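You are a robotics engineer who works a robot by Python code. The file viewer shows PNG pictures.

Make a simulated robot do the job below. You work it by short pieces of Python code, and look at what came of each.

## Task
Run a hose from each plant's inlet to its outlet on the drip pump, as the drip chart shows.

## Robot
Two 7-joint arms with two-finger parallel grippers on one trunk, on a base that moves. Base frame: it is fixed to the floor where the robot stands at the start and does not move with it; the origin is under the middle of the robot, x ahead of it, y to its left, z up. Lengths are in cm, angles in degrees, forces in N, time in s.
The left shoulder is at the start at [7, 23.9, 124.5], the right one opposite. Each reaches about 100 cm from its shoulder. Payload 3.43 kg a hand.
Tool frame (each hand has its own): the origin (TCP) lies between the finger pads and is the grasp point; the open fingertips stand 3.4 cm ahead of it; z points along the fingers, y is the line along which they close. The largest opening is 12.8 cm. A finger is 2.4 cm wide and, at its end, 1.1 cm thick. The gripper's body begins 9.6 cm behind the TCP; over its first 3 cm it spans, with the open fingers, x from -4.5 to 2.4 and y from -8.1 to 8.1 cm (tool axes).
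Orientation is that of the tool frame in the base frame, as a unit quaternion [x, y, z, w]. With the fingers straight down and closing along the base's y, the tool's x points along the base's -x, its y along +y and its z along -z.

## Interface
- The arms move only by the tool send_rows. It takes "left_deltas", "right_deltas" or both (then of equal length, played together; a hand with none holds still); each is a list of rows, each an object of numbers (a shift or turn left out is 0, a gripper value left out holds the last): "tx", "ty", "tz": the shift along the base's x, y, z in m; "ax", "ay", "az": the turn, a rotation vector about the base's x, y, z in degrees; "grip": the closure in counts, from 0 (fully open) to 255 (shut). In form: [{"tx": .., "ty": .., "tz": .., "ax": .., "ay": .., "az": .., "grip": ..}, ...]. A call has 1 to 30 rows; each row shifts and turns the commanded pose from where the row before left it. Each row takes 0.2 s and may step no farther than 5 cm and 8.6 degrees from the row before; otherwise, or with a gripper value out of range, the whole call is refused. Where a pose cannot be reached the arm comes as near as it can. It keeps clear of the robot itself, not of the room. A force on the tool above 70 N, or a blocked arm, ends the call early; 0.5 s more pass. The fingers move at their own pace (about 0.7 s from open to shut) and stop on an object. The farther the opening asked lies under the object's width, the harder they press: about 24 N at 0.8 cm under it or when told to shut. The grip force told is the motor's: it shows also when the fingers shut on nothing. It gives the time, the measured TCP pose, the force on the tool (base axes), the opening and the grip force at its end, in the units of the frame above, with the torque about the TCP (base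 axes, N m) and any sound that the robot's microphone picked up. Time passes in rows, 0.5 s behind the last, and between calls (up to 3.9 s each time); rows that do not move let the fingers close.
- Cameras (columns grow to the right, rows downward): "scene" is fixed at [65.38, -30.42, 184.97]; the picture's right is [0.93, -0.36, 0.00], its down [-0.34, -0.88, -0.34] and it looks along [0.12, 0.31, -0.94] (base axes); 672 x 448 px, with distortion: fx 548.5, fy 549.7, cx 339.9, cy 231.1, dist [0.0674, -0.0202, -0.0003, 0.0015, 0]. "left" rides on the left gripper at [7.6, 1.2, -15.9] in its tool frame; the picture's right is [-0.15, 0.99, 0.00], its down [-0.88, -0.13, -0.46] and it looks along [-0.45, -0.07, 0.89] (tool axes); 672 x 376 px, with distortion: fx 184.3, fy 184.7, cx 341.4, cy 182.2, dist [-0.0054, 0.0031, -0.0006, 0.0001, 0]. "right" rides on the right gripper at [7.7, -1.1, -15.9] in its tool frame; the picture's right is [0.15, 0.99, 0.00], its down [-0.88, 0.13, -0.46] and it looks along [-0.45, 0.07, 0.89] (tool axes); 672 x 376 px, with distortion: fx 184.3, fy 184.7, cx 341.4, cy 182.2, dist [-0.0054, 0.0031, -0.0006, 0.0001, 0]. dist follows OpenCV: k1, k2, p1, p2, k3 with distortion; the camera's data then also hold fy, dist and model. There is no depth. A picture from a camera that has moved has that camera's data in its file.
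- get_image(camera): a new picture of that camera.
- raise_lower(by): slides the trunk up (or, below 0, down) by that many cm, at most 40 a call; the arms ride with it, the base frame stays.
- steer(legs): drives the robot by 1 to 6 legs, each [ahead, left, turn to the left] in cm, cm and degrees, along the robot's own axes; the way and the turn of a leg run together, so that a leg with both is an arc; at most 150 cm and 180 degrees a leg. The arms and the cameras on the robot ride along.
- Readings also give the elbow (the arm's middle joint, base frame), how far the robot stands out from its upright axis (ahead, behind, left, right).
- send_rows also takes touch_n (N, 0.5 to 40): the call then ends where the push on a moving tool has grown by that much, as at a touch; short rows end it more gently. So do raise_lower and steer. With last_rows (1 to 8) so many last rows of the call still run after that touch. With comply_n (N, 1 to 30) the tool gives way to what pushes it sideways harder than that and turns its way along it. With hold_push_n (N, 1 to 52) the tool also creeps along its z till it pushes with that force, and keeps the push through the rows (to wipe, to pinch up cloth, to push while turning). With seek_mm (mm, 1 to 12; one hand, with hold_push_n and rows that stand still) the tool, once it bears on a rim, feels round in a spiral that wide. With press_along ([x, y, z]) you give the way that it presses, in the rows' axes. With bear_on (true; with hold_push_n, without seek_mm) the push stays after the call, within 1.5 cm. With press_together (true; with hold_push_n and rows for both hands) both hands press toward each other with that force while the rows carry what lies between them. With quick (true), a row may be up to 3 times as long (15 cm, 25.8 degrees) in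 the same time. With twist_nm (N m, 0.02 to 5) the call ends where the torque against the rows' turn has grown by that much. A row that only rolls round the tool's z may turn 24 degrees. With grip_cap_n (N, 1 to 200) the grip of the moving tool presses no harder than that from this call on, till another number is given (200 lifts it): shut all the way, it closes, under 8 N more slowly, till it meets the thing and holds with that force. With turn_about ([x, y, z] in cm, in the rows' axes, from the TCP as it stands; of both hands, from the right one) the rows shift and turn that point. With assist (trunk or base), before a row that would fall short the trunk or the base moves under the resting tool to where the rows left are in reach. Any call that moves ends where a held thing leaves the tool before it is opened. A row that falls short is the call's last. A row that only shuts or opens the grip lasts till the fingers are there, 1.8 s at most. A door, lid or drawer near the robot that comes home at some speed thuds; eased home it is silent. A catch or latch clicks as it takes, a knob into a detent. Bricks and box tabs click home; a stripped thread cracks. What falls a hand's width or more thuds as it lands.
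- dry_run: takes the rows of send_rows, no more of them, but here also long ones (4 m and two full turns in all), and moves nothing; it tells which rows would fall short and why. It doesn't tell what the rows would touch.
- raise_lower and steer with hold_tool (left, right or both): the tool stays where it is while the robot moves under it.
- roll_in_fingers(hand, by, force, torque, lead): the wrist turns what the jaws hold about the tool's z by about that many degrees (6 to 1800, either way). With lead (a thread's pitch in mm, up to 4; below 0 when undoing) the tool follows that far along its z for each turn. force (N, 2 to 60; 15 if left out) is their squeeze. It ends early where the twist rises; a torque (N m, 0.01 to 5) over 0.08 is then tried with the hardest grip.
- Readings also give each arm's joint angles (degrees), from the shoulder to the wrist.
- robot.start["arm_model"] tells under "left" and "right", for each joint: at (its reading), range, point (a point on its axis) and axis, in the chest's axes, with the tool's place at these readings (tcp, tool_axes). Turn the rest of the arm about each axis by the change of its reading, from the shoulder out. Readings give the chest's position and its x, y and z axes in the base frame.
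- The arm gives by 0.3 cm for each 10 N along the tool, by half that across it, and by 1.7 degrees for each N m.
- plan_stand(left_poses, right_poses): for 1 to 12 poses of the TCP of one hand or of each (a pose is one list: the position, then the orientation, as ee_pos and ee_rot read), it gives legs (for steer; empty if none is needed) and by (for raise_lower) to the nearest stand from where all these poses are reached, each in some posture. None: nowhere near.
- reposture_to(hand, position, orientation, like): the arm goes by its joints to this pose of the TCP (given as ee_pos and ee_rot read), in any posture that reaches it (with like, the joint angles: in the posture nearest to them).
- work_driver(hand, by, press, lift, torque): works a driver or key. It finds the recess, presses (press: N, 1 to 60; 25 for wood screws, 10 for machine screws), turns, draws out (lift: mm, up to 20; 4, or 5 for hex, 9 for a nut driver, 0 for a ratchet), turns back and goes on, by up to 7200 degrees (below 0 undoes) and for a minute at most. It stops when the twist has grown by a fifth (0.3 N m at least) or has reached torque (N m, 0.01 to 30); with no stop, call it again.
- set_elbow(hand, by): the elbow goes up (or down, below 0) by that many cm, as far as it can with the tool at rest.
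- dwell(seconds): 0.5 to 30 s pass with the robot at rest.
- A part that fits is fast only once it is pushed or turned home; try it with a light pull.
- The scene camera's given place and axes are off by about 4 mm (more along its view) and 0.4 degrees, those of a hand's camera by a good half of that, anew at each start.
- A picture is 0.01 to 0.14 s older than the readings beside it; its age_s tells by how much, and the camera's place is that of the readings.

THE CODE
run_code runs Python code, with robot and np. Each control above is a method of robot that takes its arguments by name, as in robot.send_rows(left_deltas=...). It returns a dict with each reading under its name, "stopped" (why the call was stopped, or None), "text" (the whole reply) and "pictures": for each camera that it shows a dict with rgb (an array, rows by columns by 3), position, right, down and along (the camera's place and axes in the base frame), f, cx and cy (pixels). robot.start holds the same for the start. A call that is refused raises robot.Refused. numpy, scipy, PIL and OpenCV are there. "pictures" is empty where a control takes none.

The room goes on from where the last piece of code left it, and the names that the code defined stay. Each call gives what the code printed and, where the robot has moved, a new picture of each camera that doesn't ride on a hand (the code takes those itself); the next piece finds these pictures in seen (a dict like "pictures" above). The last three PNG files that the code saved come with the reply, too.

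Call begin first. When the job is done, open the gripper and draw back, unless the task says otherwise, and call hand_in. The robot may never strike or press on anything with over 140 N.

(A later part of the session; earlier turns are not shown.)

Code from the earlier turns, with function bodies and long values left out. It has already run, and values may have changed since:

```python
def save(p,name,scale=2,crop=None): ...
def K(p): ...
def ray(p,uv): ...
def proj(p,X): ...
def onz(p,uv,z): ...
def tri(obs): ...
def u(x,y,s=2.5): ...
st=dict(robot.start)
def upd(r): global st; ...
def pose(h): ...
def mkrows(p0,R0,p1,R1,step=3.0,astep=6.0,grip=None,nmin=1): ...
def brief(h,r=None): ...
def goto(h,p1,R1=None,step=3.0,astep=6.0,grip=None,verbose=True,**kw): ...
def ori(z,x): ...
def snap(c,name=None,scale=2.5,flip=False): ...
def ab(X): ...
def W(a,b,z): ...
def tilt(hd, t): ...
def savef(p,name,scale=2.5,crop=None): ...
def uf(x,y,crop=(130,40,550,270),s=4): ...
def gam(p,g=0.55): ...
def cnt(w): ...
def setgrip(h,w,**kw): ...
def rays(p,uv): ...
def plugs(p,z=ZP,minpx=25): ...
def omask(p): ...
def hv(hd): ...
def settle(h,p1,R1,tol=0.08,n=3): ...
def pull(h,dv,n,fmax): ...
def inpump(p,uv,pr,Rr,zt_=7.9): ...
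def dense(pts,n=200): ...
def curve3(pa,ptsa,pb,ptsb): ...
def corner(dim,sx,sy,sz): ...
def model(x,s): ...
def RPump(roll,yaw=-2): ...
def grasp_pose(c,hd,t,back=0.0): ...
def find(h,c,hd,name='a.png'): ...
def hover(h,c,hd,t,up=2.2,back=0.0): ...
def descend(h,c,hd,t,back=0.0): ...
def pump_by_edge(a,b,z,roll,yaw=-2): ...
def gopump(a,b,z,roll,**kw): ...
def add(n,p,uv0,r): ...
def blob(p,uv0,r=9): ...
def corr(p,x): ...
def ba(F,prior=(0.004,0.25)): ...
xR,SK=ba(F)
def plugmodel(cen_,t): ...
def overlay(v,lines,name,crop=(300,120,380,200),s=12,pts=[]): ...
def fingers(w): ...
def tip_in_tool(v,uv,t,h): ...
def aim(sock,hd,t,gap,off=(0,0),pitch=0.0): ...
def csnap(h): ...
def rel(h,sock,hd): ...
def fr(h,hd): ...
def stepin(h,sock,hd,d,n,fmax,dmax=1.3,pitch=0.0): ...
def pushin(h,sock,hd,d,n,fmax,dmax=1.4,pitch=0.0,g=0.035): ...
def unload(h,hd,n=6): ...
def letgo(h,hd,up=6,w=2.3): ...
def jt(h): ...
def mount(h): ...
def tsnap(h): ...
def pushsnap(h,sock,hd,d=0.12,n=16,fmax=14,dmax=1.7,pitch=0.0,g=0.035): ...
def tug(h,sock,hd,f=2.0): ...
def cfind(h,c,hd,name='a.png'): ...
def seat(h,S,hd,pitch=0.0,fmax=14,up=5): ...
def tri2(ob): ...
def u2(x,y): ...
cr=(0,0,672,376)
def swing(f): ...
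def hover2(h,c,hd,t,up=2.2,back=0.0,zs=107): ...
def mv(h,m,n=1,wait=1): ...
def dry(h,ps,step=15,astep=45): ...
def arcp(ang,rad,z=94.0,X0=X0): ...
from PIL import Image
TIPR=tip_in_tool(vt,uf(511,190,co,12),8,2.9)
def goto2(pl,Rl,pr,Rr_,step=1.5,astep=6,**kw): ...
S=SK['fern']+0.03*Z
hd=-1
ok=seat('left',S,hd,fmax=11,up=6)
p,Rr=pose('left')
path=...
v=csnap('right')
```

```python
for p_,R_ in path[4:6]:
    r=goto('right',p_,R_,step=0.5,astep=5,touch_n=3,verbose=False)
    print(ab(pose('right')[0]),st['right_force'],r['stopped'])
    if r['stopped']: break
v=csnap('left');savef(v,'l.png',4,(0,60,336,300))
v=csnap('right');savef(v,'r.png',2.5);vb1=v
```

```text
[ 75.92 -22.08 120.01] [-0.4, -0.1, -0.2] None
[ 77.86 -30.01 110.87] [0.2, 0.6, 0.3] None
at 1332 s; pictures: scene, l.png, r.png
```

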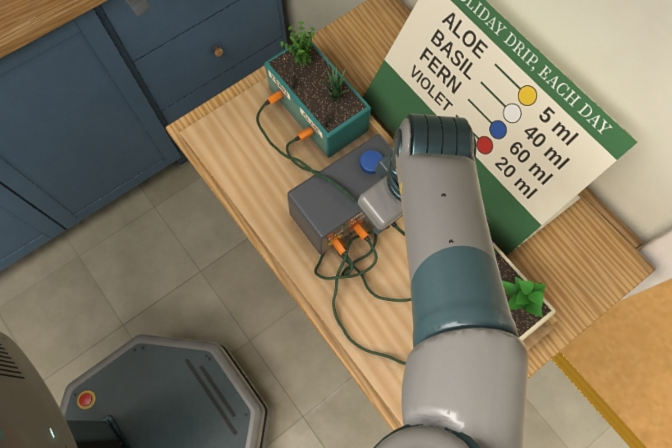

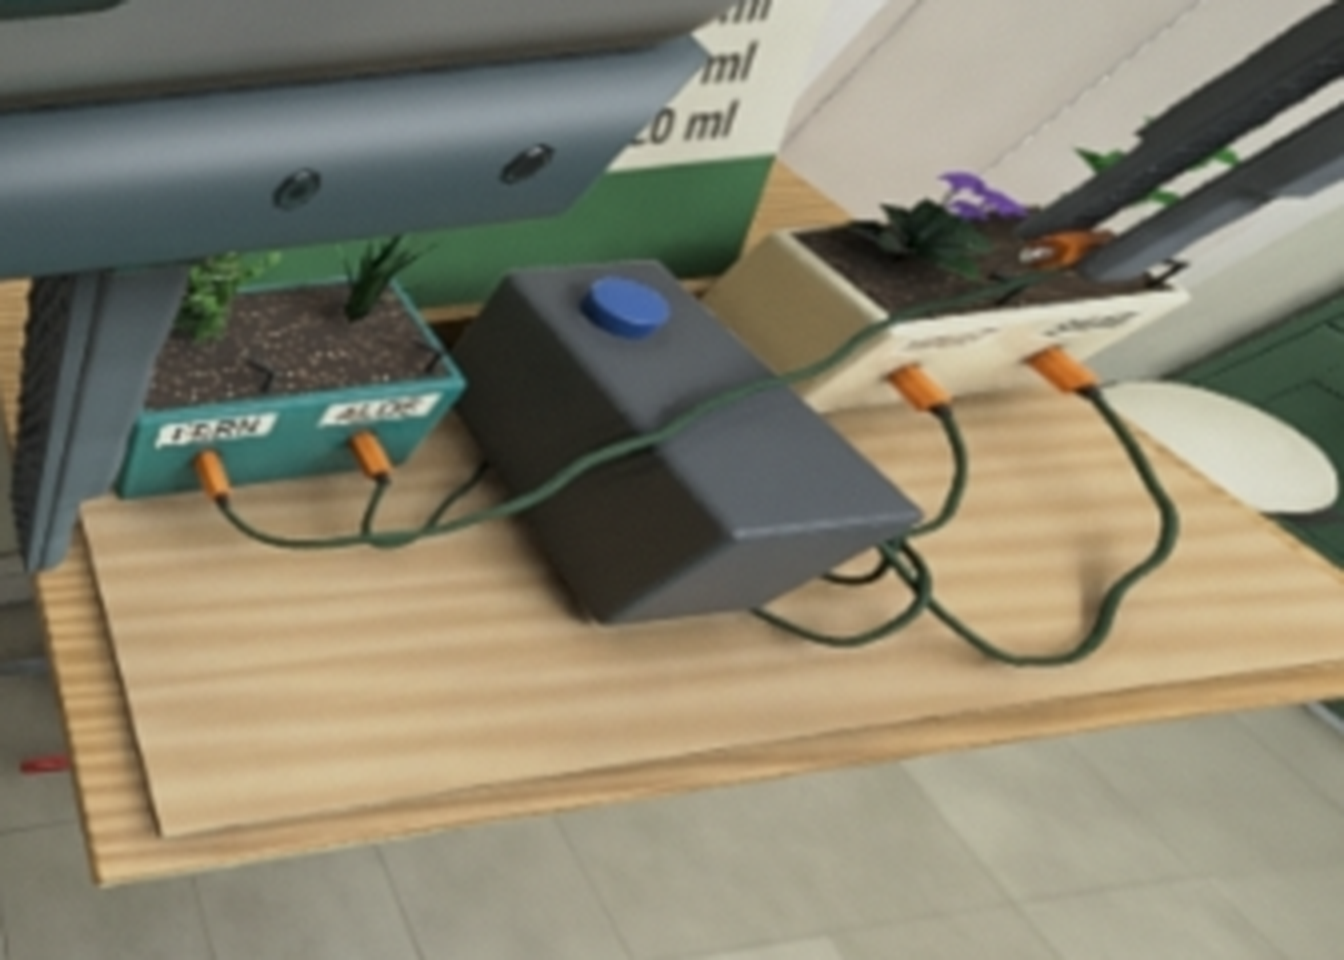

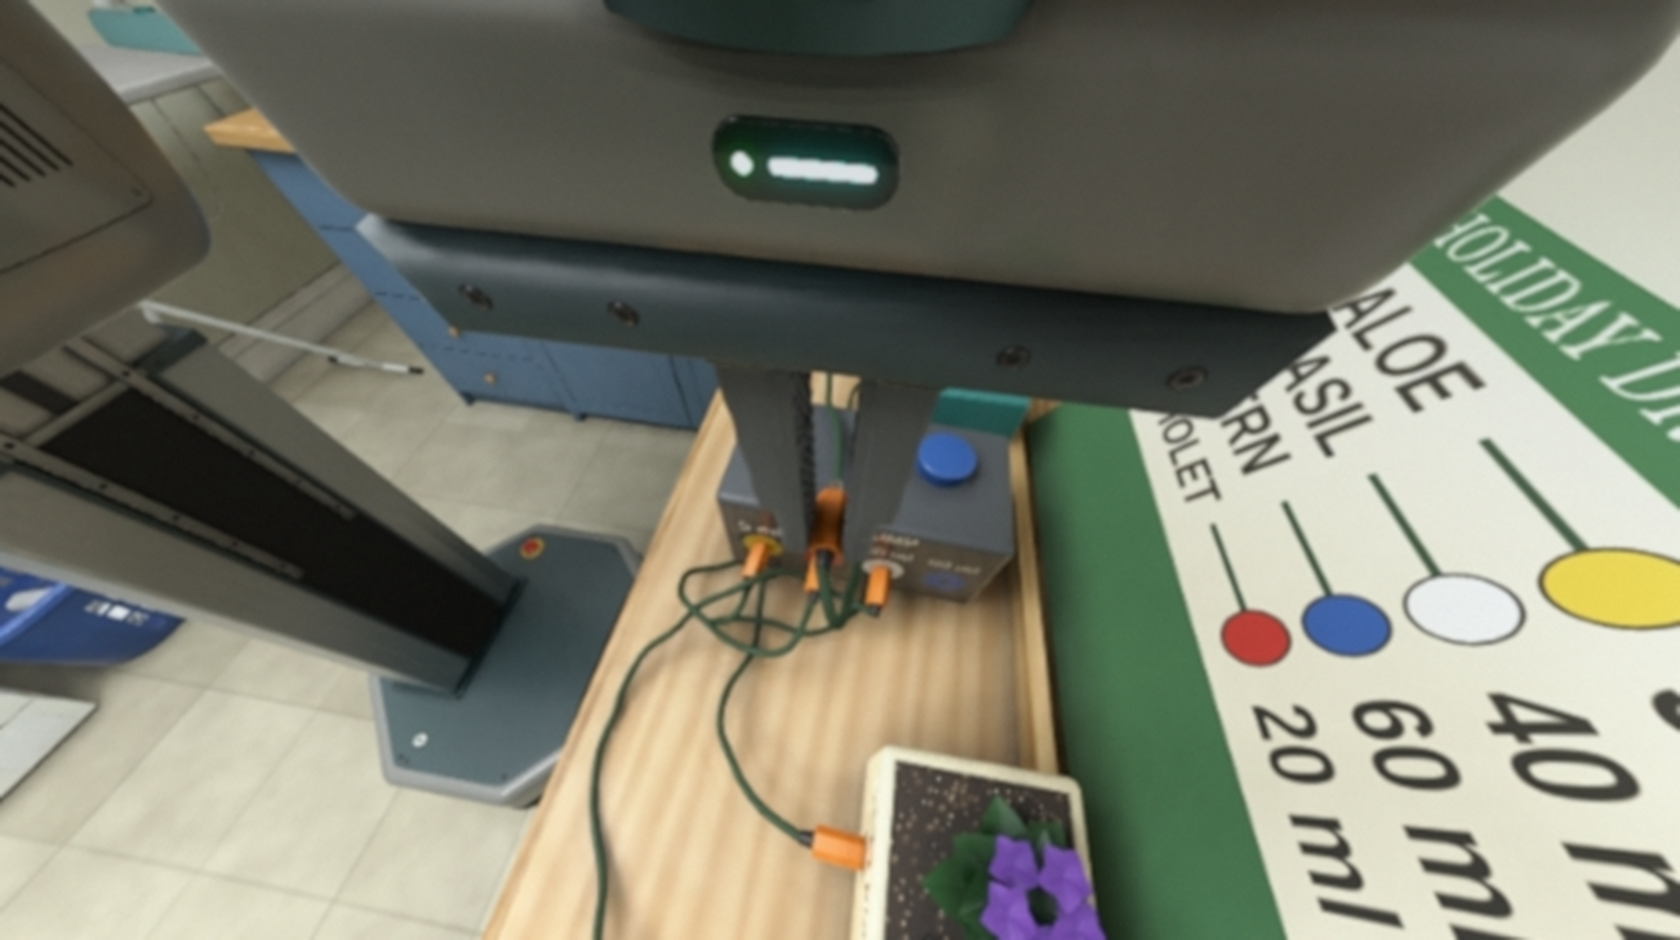

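```python
sc=seen['scene']
X,res=tri2([(vb1,uf(1043,907,cr,2.5)),(sc,(480.5,246))]);print('violet',ab(X),res)
X,res=tri2([(vb1,uf(1255,638,cr,2.5)),(sc,(484.7,145))]);print('chart red',ab(X),res)
X,res=tri2([(vb1,uf(1465,609,cr,2.5)),(sc,(512,113))]);print('chart white',ab(X),res)
X,res=tri2([(vb1,uf(948,455,cr,2.5)),(sc,(371.5,159))]);print('button',ab(X),res)
p_,R_=aim(SK['blue'],-270,8,1.0);print(ab(p_),'cam',ab(p_+R_.apply([7.7,-1.1,-15.9])))
r=goto('right',W(87,-29,109),tilt(-270,8),step=0.5,touch_n=3)
v=csnap('left');savef(v,'l.png',4,(0,60,336,300))
v=csnap('right');savef(v,'r.png',4,(130,40,550,270));vb2=v
```

```text
violet [ 86.52 -40.93 105.5 ] [0.01, 0.01]
chart red [102.77 -27.38  98.81] [0.31, 0.31]
chart white [106.12 -27.66 106.01] [0.35, 0.35]
button [ 85.17 -17.04  99.14] [0.06, 0.06]
[ 86.38 -28.35  96.19] cam [ 87.48 -38.18 110.87]
right pos [ 91.74  -2.33 109.13] F [-0.1, -0.2, -0.2] w 1.38 gf 24.2 J [113.6, 13.5, -125.4, 65.4, -49.7, 70.1, 128.4] stopped None
   err [ 0.06 -0.03  0.13] 0.4
at 1336 s; pictures: scene, l.png, r.png
```

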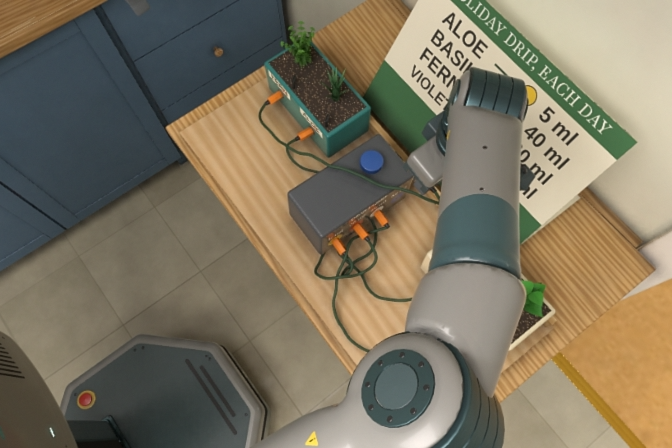

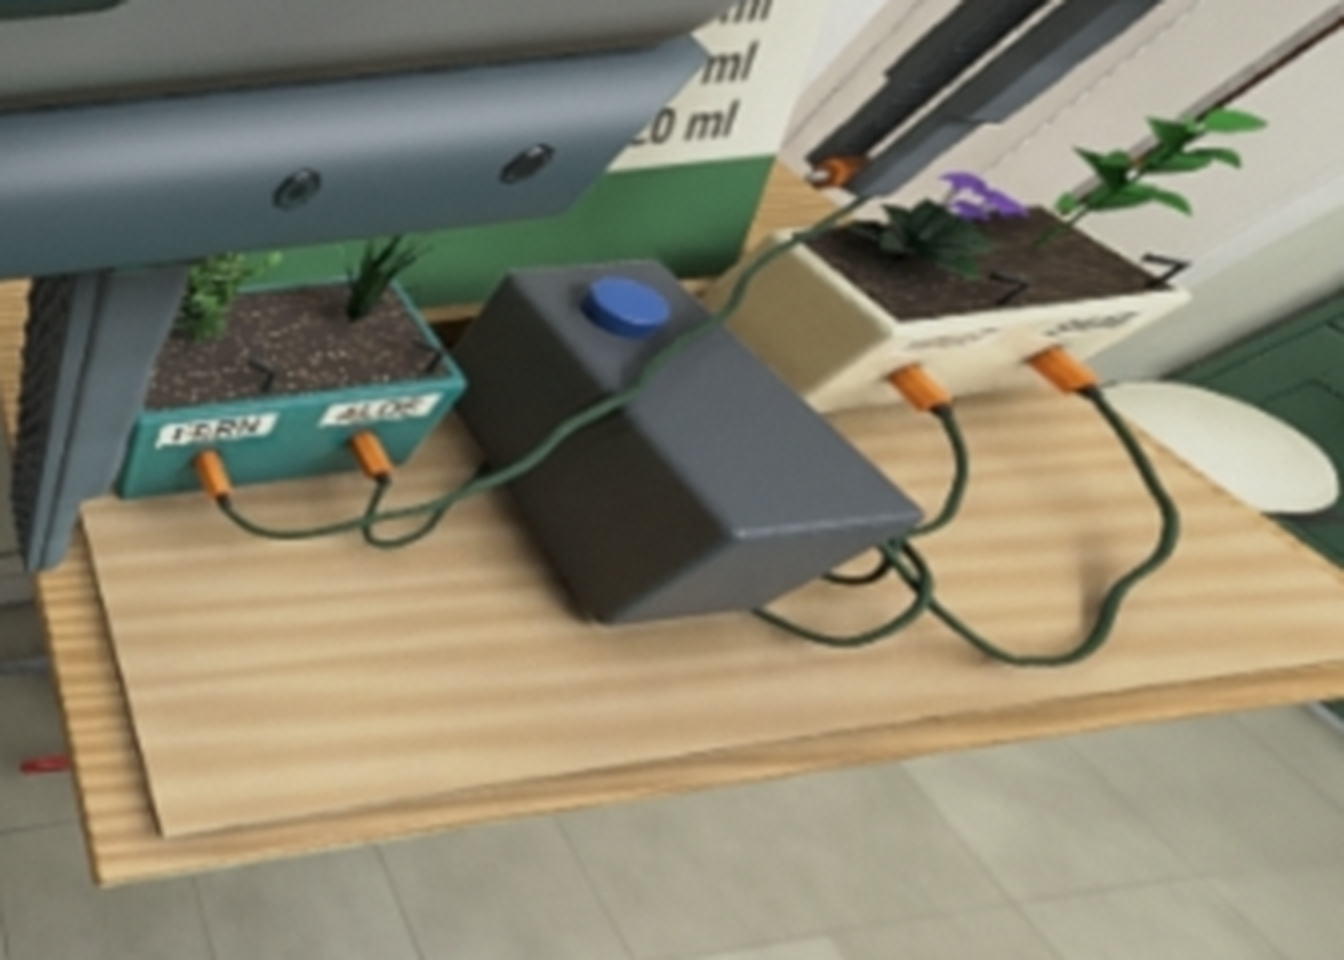

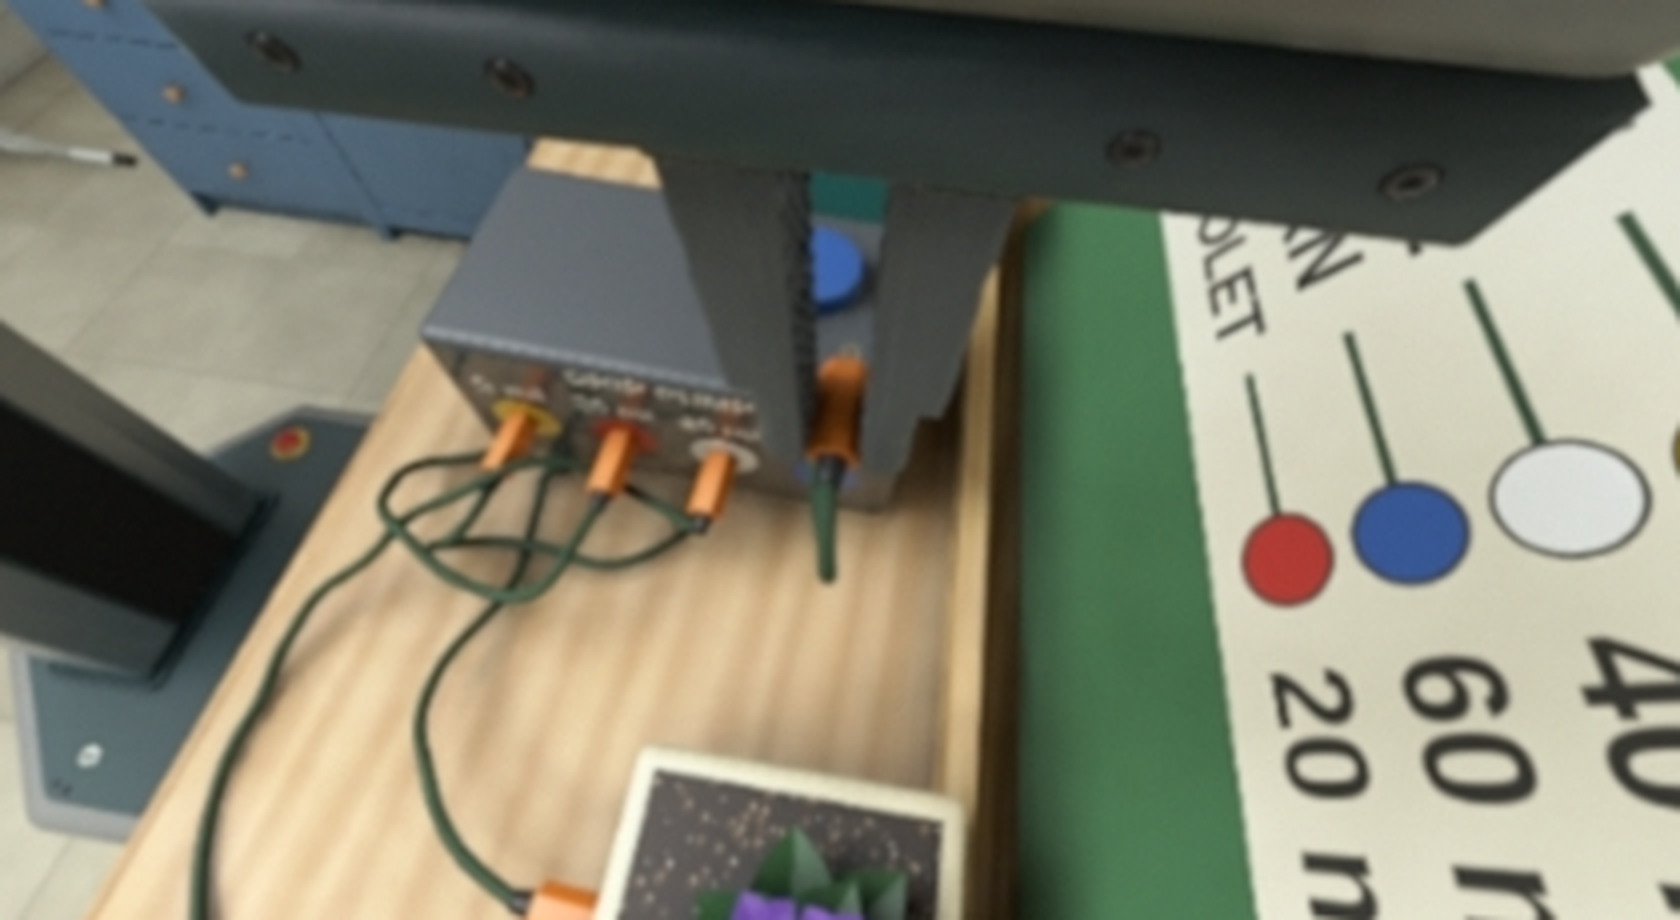

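```python
r=goto('right',W(88,-29.3,103),tilt(-270,8),step=0.5,touch_n=2.5)
v=csnap('right');savef(v,'r1.png',6,(220,70,440,230));vb3=v
r=goto('right',W(88.3,-29.3,99),tilt(-270,8),step=0.4,touch_n=2.5)
v=csnap('left');savef(v,'l.png',4,(0,60,336,300))
v=csnap('right');savef(v,'r.png',6,(220,70,440,230));vb4=v
```

```text
right pos [ 92.89  -2.29 102.93] F [-0.9, 0.1, 0.1] w 1.38 gf 24.3 J [108.2, 12.8, -126.3, 63.6, -51.8, 66.3, 126.8] stopped None
   err [ 0.17  0.   -0.07] 0.07
right pos [92.79 -2.3  99.03] F [-0.5, 0.6, 2.5] w 1.38 gf 23.4 J [104.3, 12.9, -125.3, 62.9, -54.7, 64.5, 127.3] stopped None
   err [-0.22 -0.1   0.03] 0.18
at 1342 s; pictures: scene, r1.png, l.png, r.png
```

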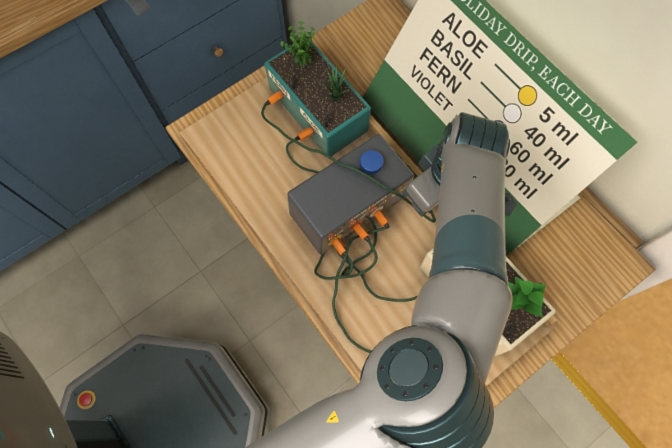

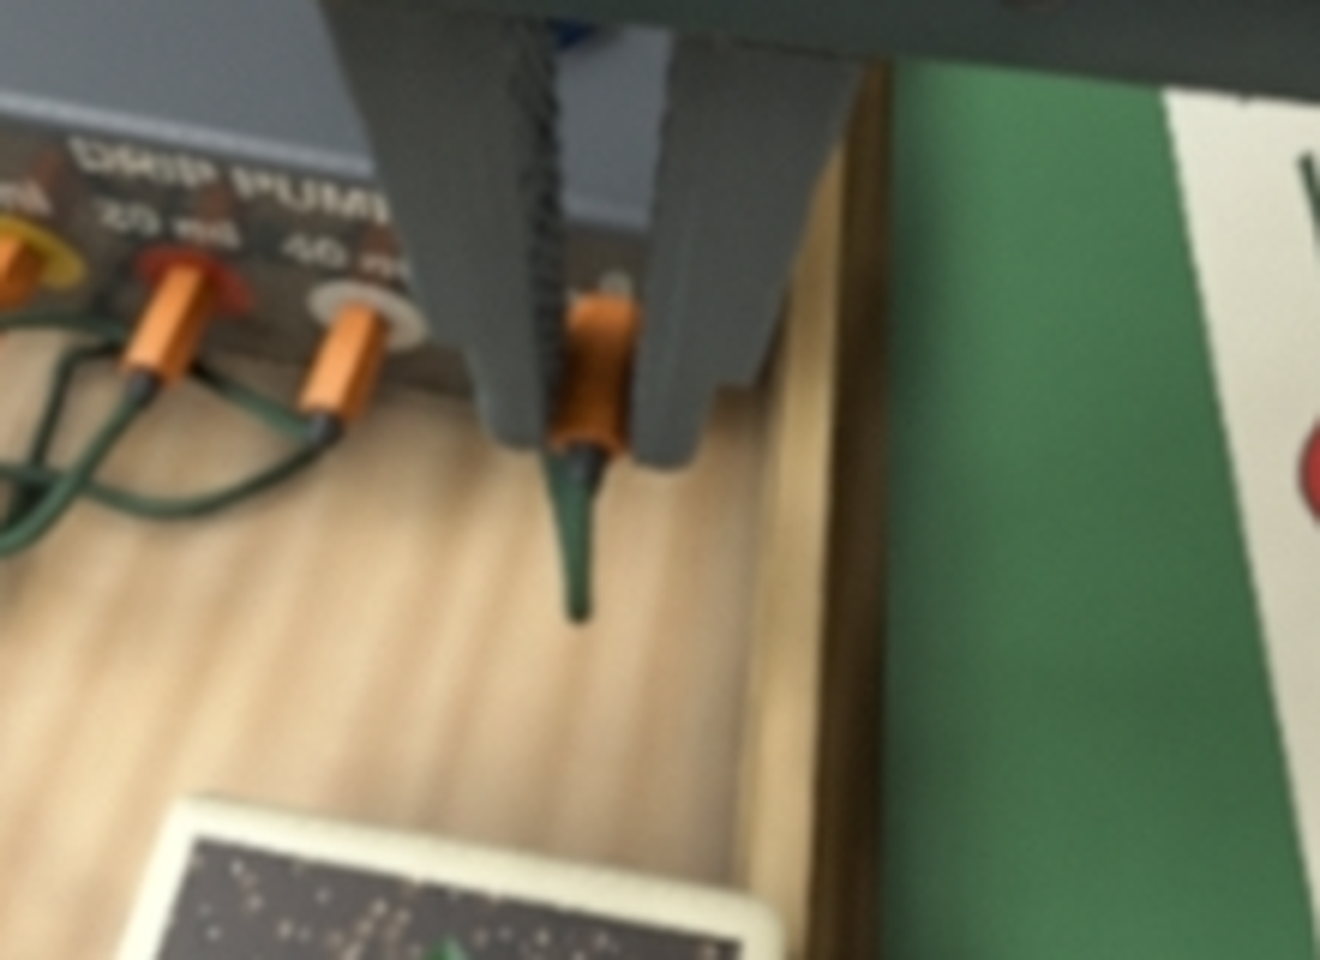

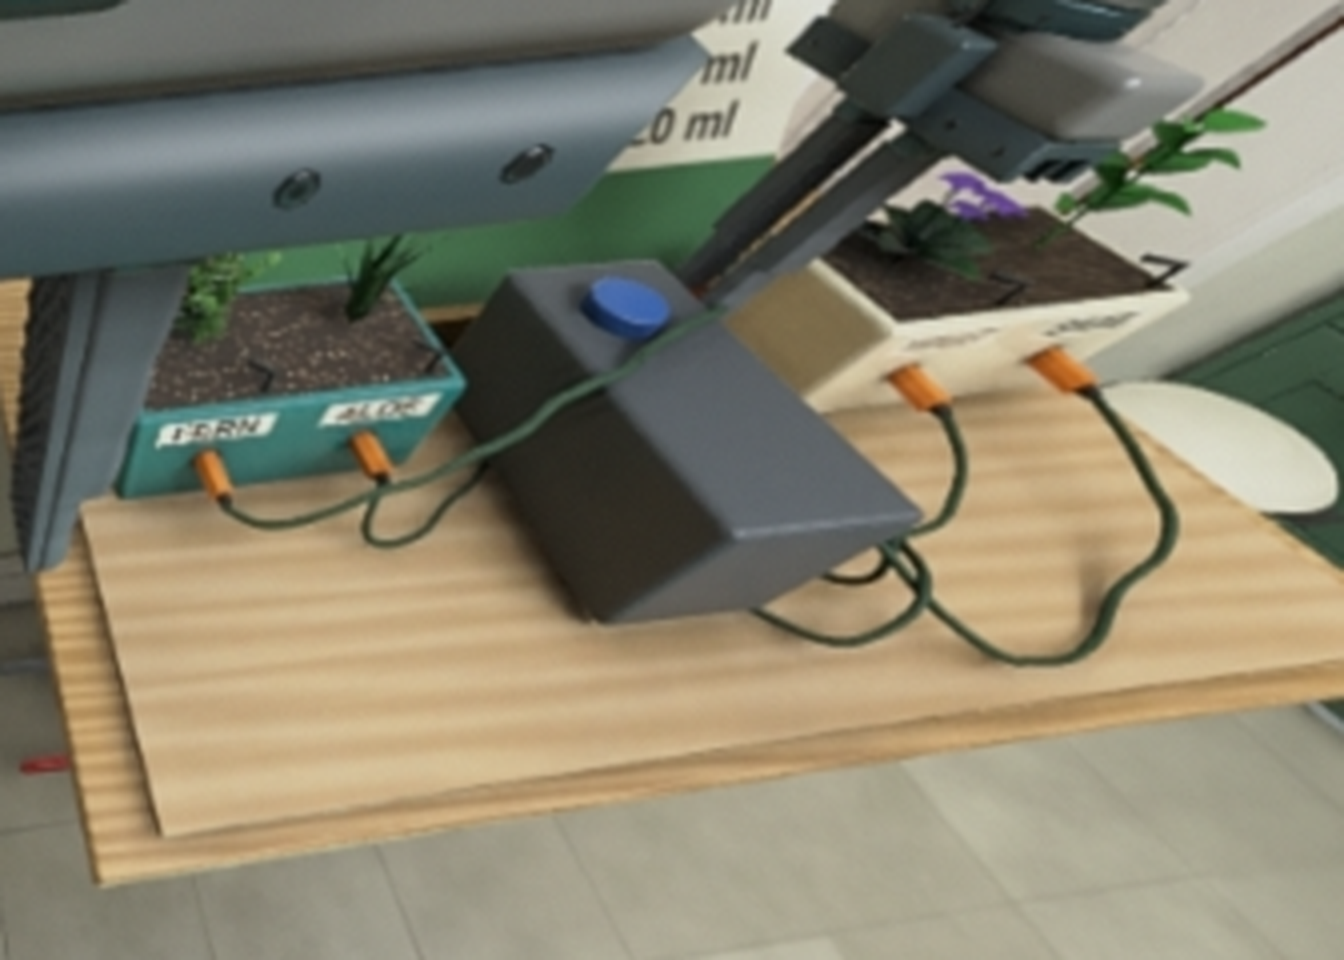

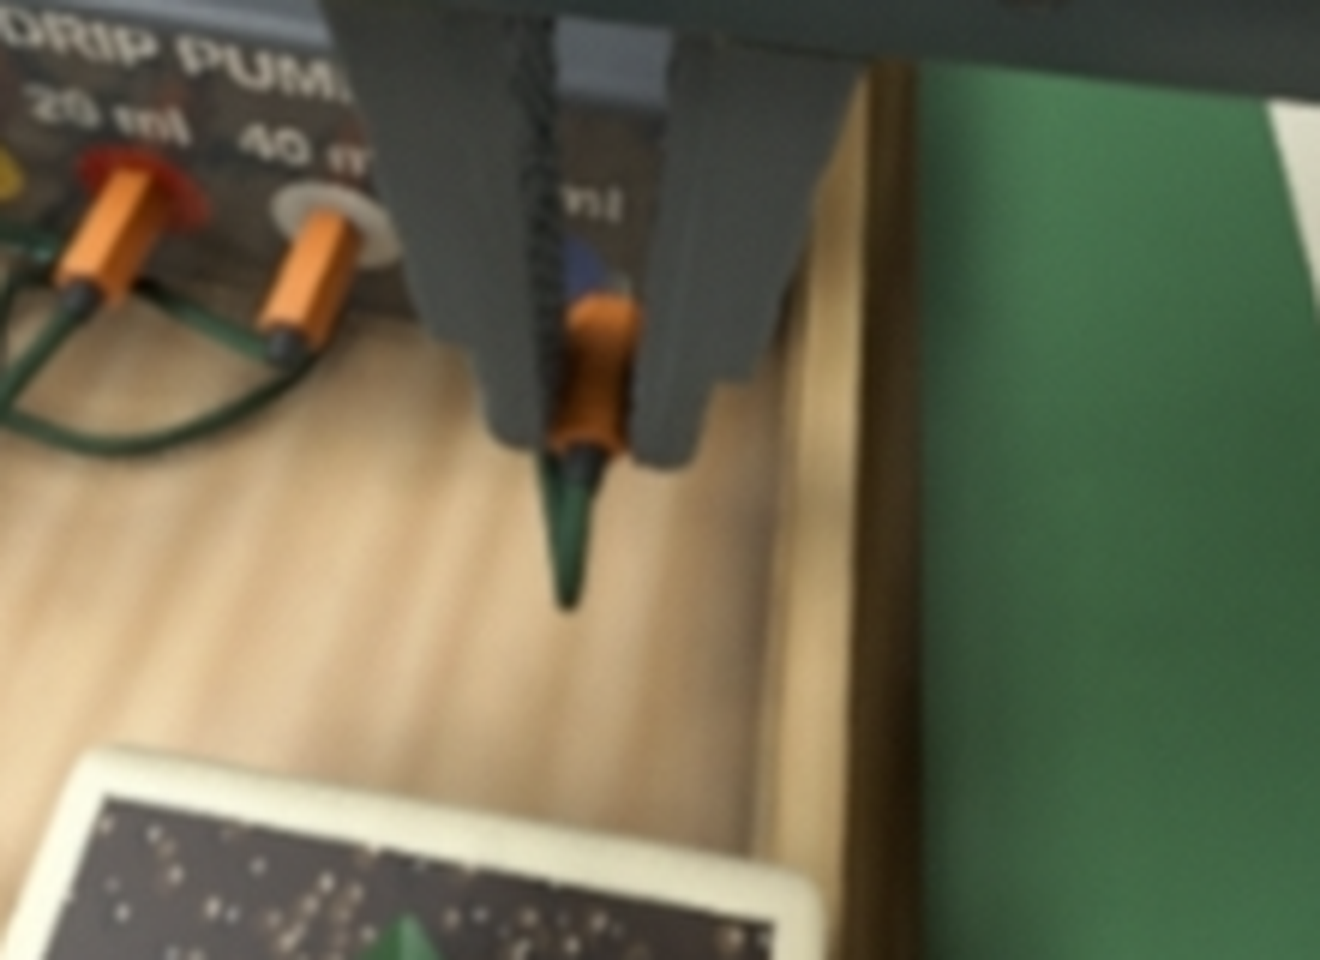

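```python
r=upd(robot.dwell(seconds=1.0));print(r['right_mean force'],r['right_ft_torque'])
p=snap('scene')
Image.fromarray(p['rgb']).crop((340,140,470,250)).resize((1300,1100),Image.BICUBIC).save('s2.png')
Image.fromarray(p['rgb']).crop((240,80,470,260)).resize((1380,1080),Image.BICUBIC).save('s3.png')
```

```text
[-1.12, 0.72, 1.72] [0.05, 0.06, 0.04]
at 1343 s; pictures: scene, s2.png, s3.png
```

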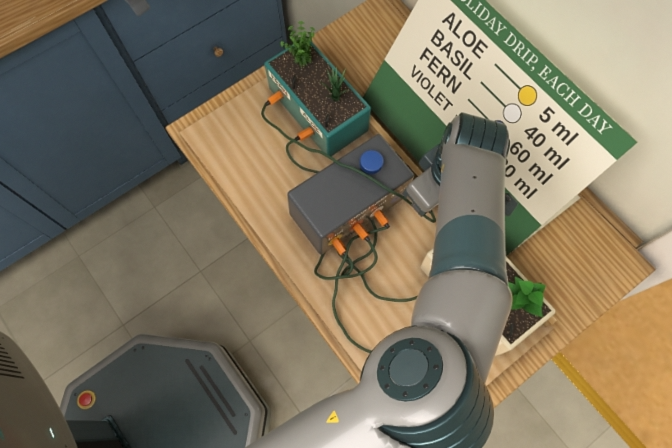

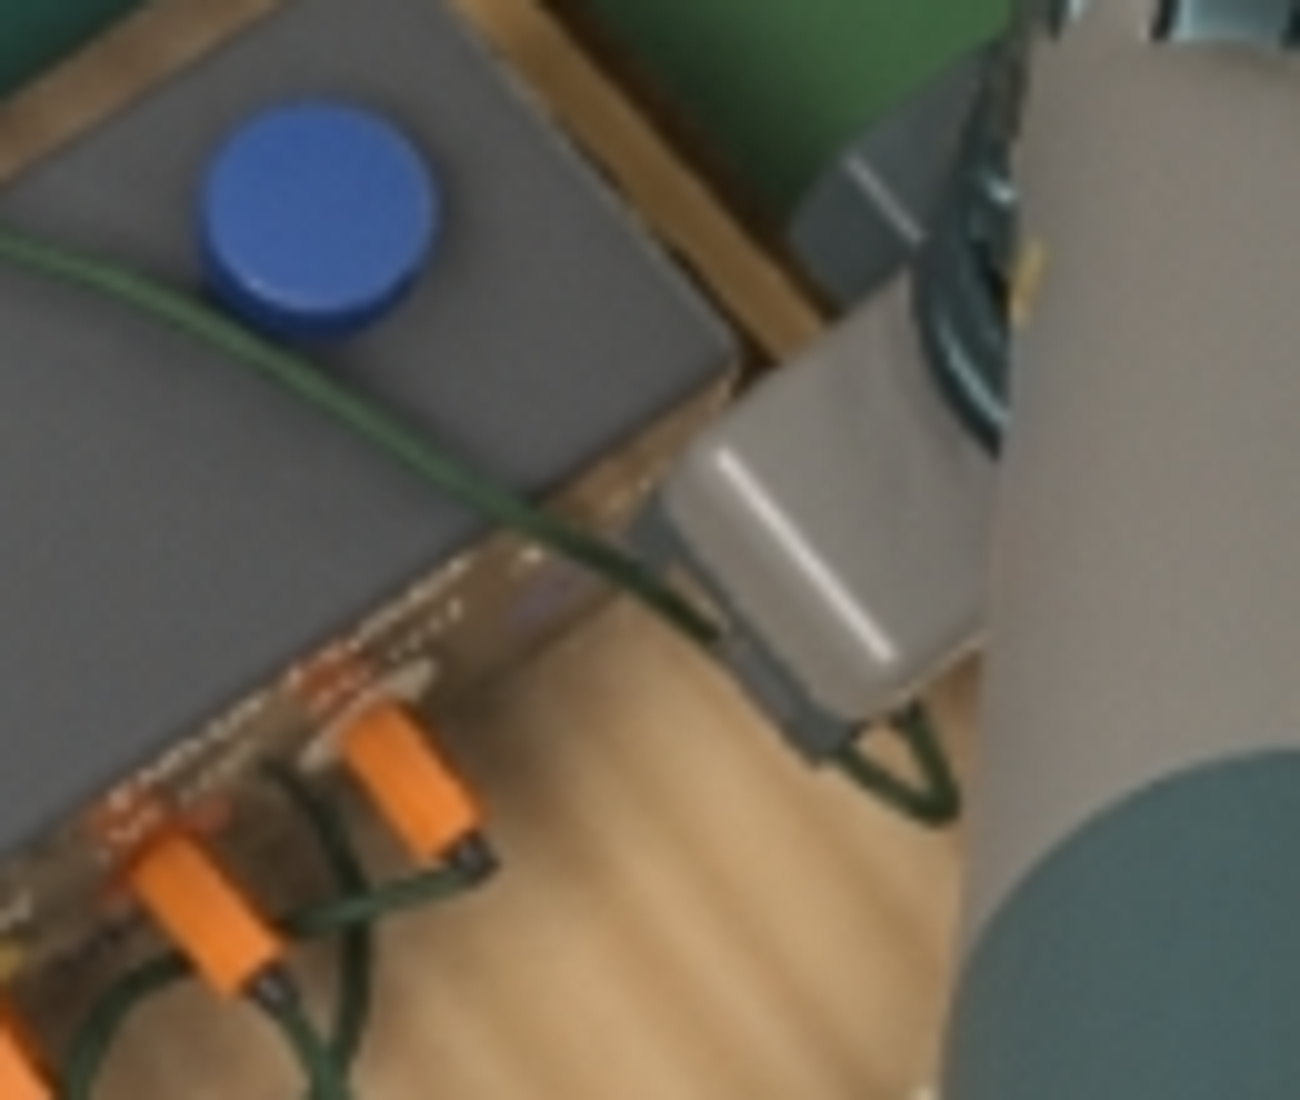

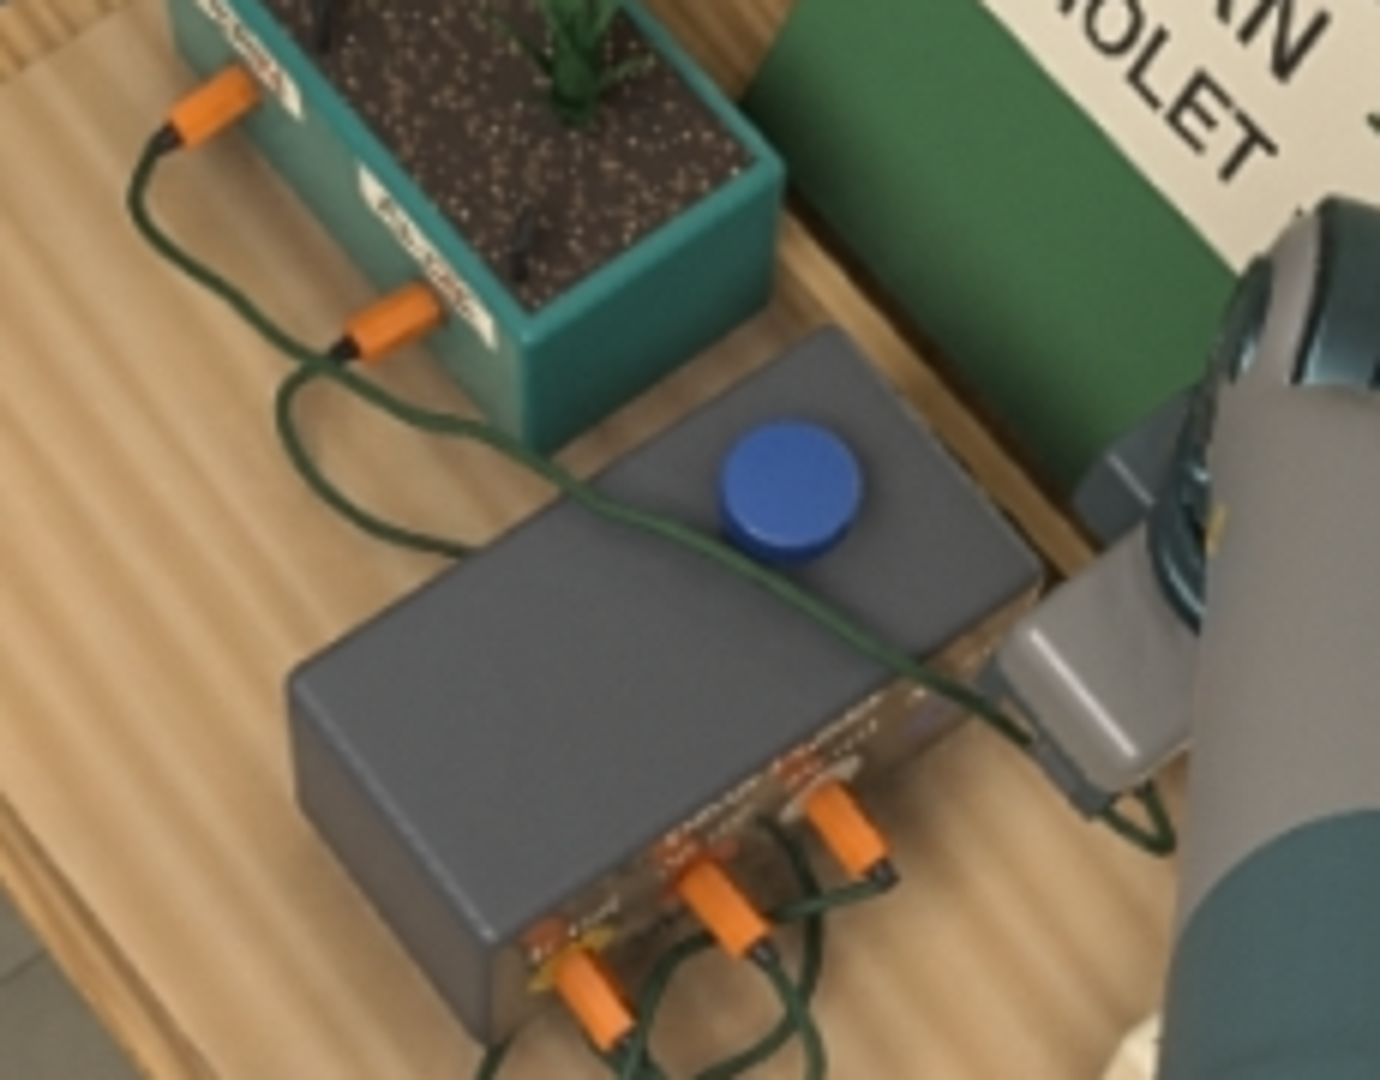

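```python
r=goto('right',W(87.5,-29,102.5),tilt(-270,8),step=0.5)
dry('right',[(W(87.5,-29,102.5),tilt(-305,8)),(W(87.5,-28.5,98),tilt(-305,8))])
r=goto('right',W(87.5,-28.8,102.5),tilt(-305,8),step=0.5,astep=4)
v=csnap('right');savef(v,'r1.png',6,(220,70,440,230))
r=goto('right',W(87.5,-28.5,98.5),tilt(-305,8),step=0.4,touch_n=2.5)
r=upd(robot.dwell(seconds=1.0));print(r['right_mean force'],r['right_ft_torque'])
v=csnap('right');savef(v,'r.png',6,(220,70,440,230))
p=snap('scene')
Image.fromarray(p['rgb']).crop((240,80,470,260)).resize((1380,1080),Image.BICUBIC).save('s3.png')
```

```text
right pos [ 92.15  -2.13 102.45] F [-0.1, 0.5, 0.0] w 1.38 gf 23.9 J [107.4, 13.5, -124.5, 65.1, -54.1, 66.0, 128.6] stopped None
   err [-0.01  0.02 -0.05] 0.37
2 every row is in reach
right pos [ 92.25  -2.07 102.56] F [0.5, -1.0, -0.3] w 1.38 gf 23.6 J [112.0, 12.3, -131.7, 70.6, -52.3, 57.9, 166.0] stopped None
   err [ 0.15 -0.11  0.06] 0.39
right pos [91.93 -1.54 98.55] F [-0.4, 0.4, 1.3] w 1.38 gf 23.9 J [108.6, 11.1, -132.7, 69.6, -53.5, 55.5, 166.5] stopped None
   err [-0.08  0.13  0.05] 0.36
[-0.39, 0.18, 1.44] [0.04, 0.04, -0.04]
at 1351 s; pictures: scene, r1.png, r.png, s3.png
```

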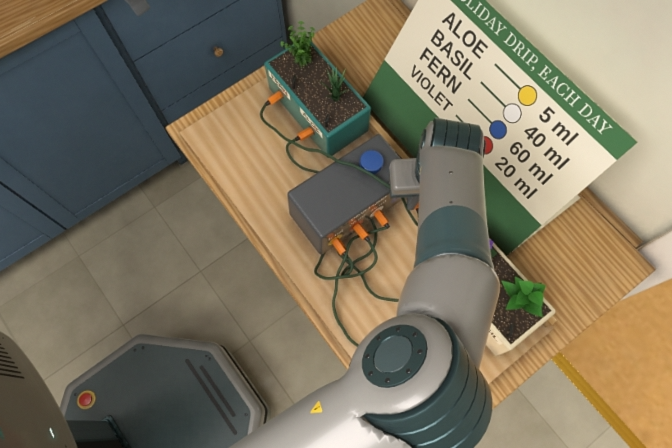

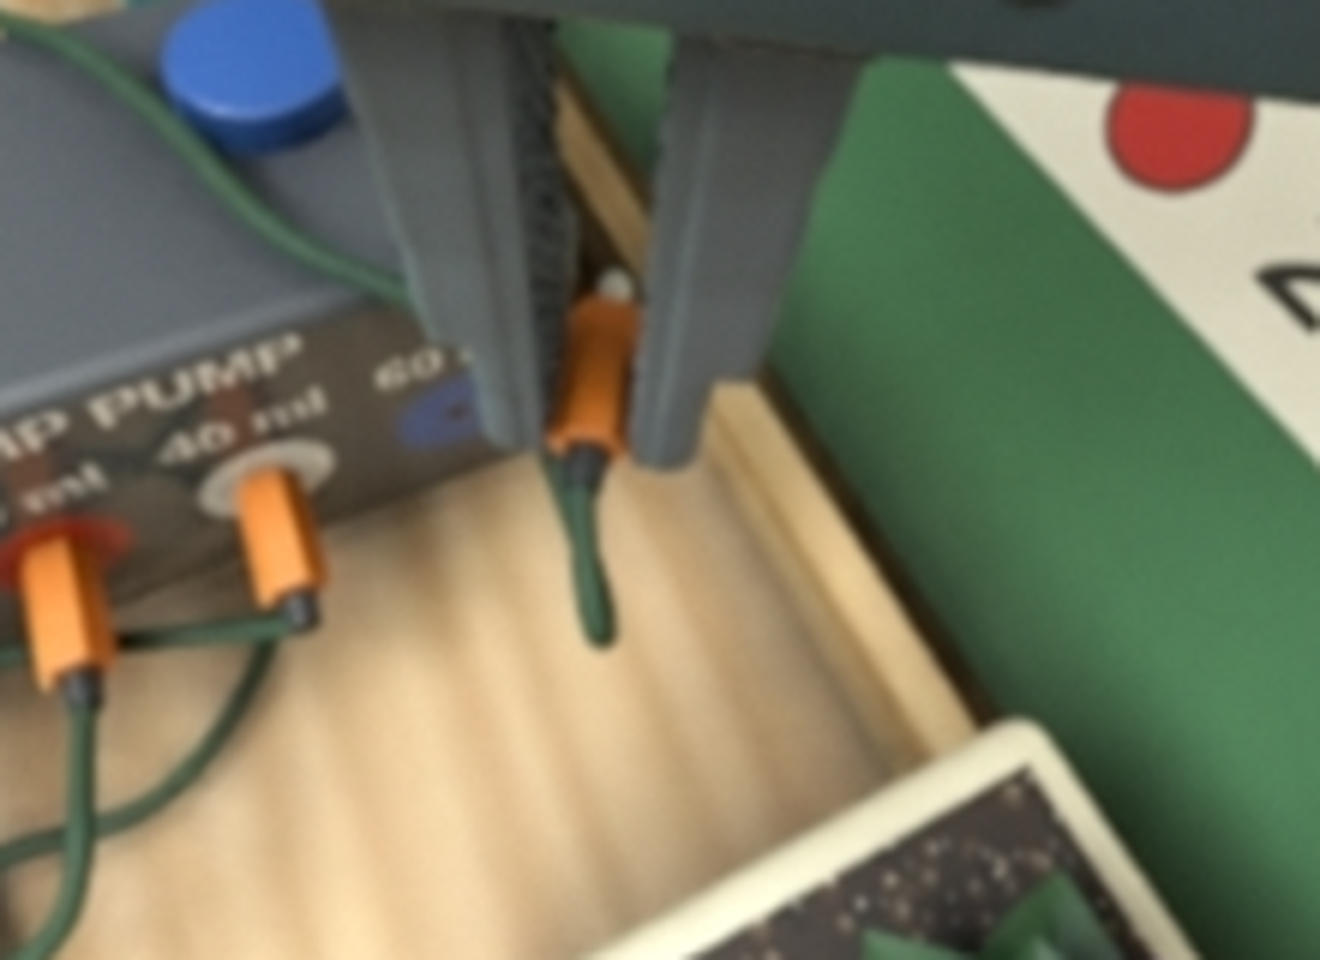

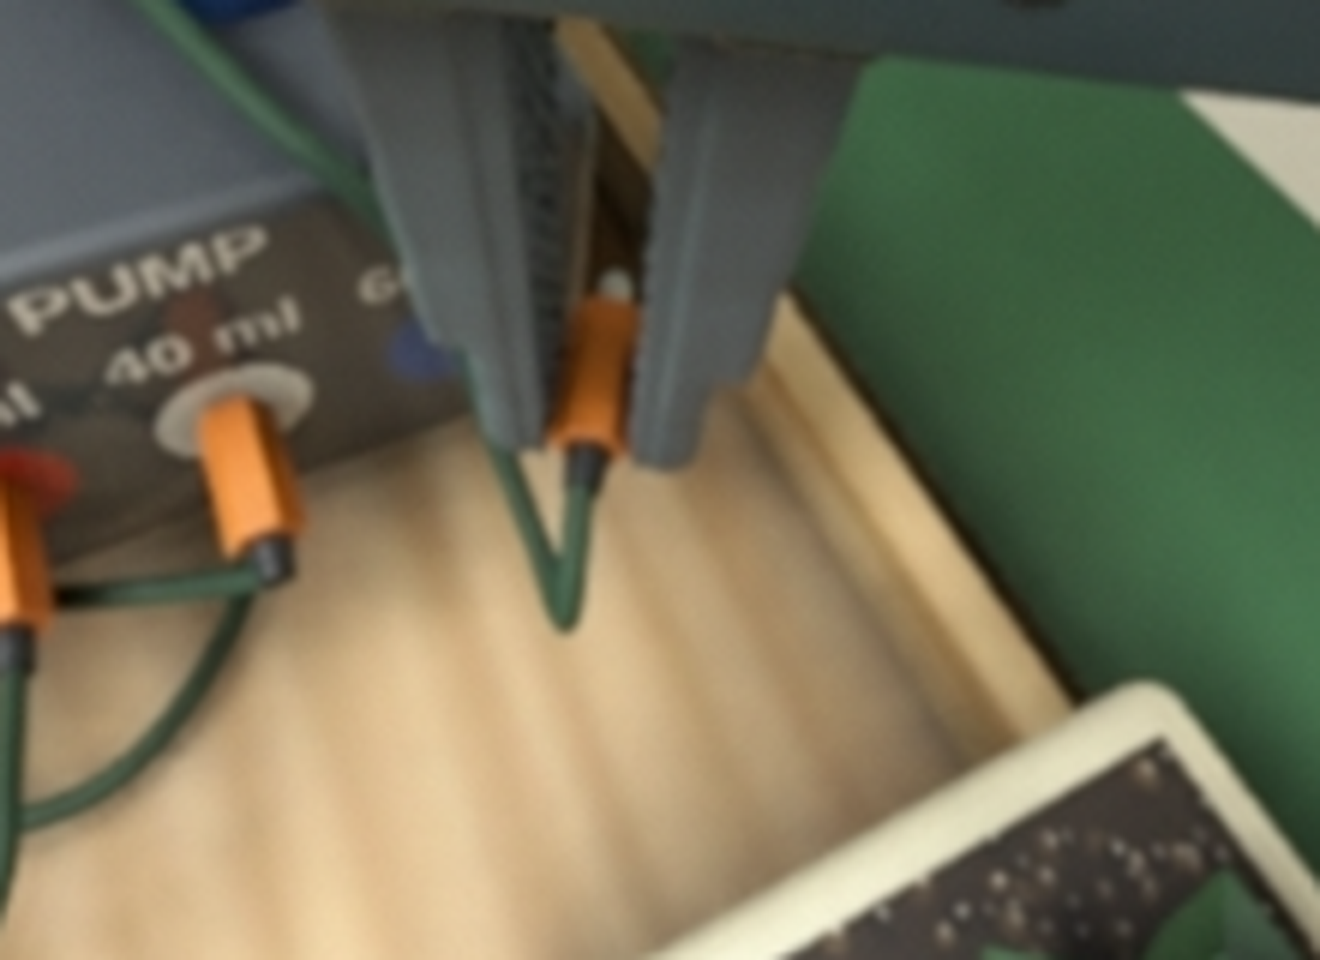

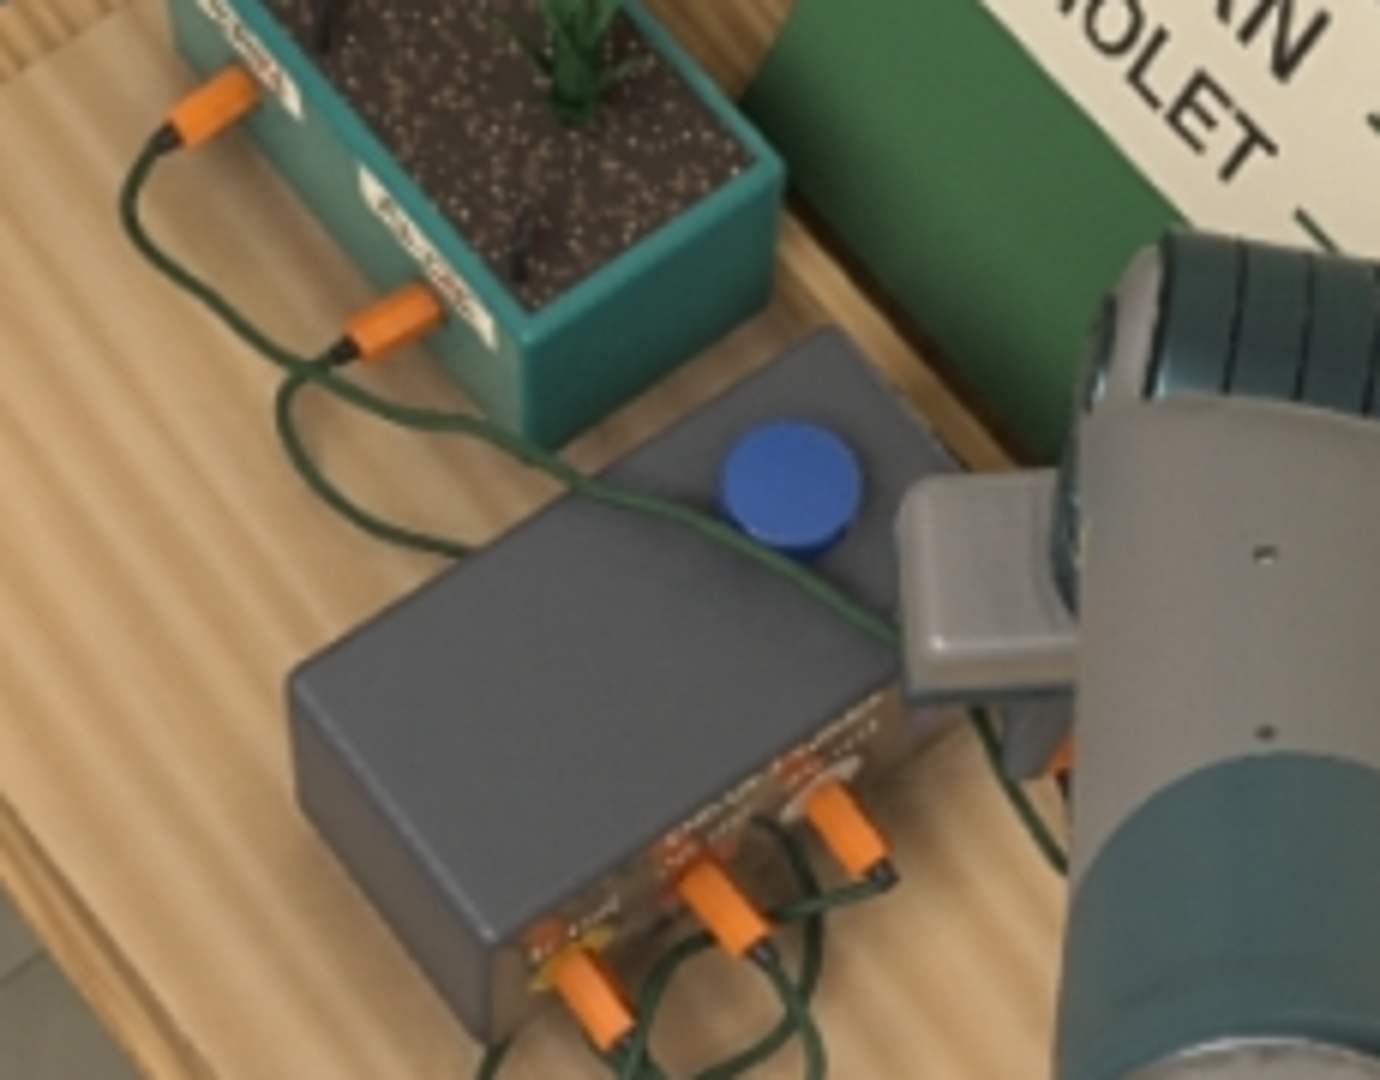

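```python
r=goto('right',W(89.0,-28.2,98.3),tilt(-307,8),step=0.3,touch_n=2.5)
r=upd(robot.dwell(seconds=0.7));print(r['right_mean force'],r['right_ft_torque'])
v=csnap('right');savef(v,'r1.png',6,(220,70,440,230))
r=goto('right',W(89.0,-28.0,96.6),tilt(-307,8),step=0.25,touch_n=2.5)
r=upd(robot.dwell(seconds=0.7));print(r['right_mean force'],r['right_ft_torque'])
v=csnap('right');savef(v,'r.png',6,(220,70,440,230))
p=snap('scene')
Image.fromarray(p['rgb']).crop((240,80,470,260)).resize((1380,1080),Image.BICUBIC).save('s3.png')
```

```text
right pos [93.27 -0.97 98.35] F [-0.9, 0.3, 1.2] w 1.38 gf 24.2 J [107.4, 9.6, -132.8, 65.6, -53.1, 56.3, 167.0] stopped None
   err [-0.09 -0.02  0.05] 0.24
[-0.83, 0.33, 0.87] [0.06, 0.08, 0.01]
right pos [93.2  -0.72 96.65] F [-0.2, 0.3, 0.9] w 1.38 gf 23.9 J [106.0, 9.2, -133.1, 65.1, -53.6, 55.2, 167.1] stopped None
   err [-0.1   0.04  0.05] 0.24
[-0.49, 0.33, 1.37] [0.01, 0.03, -0.01]
at 1357 s; pictures: scene, r1.png, r.png, s3.png
```

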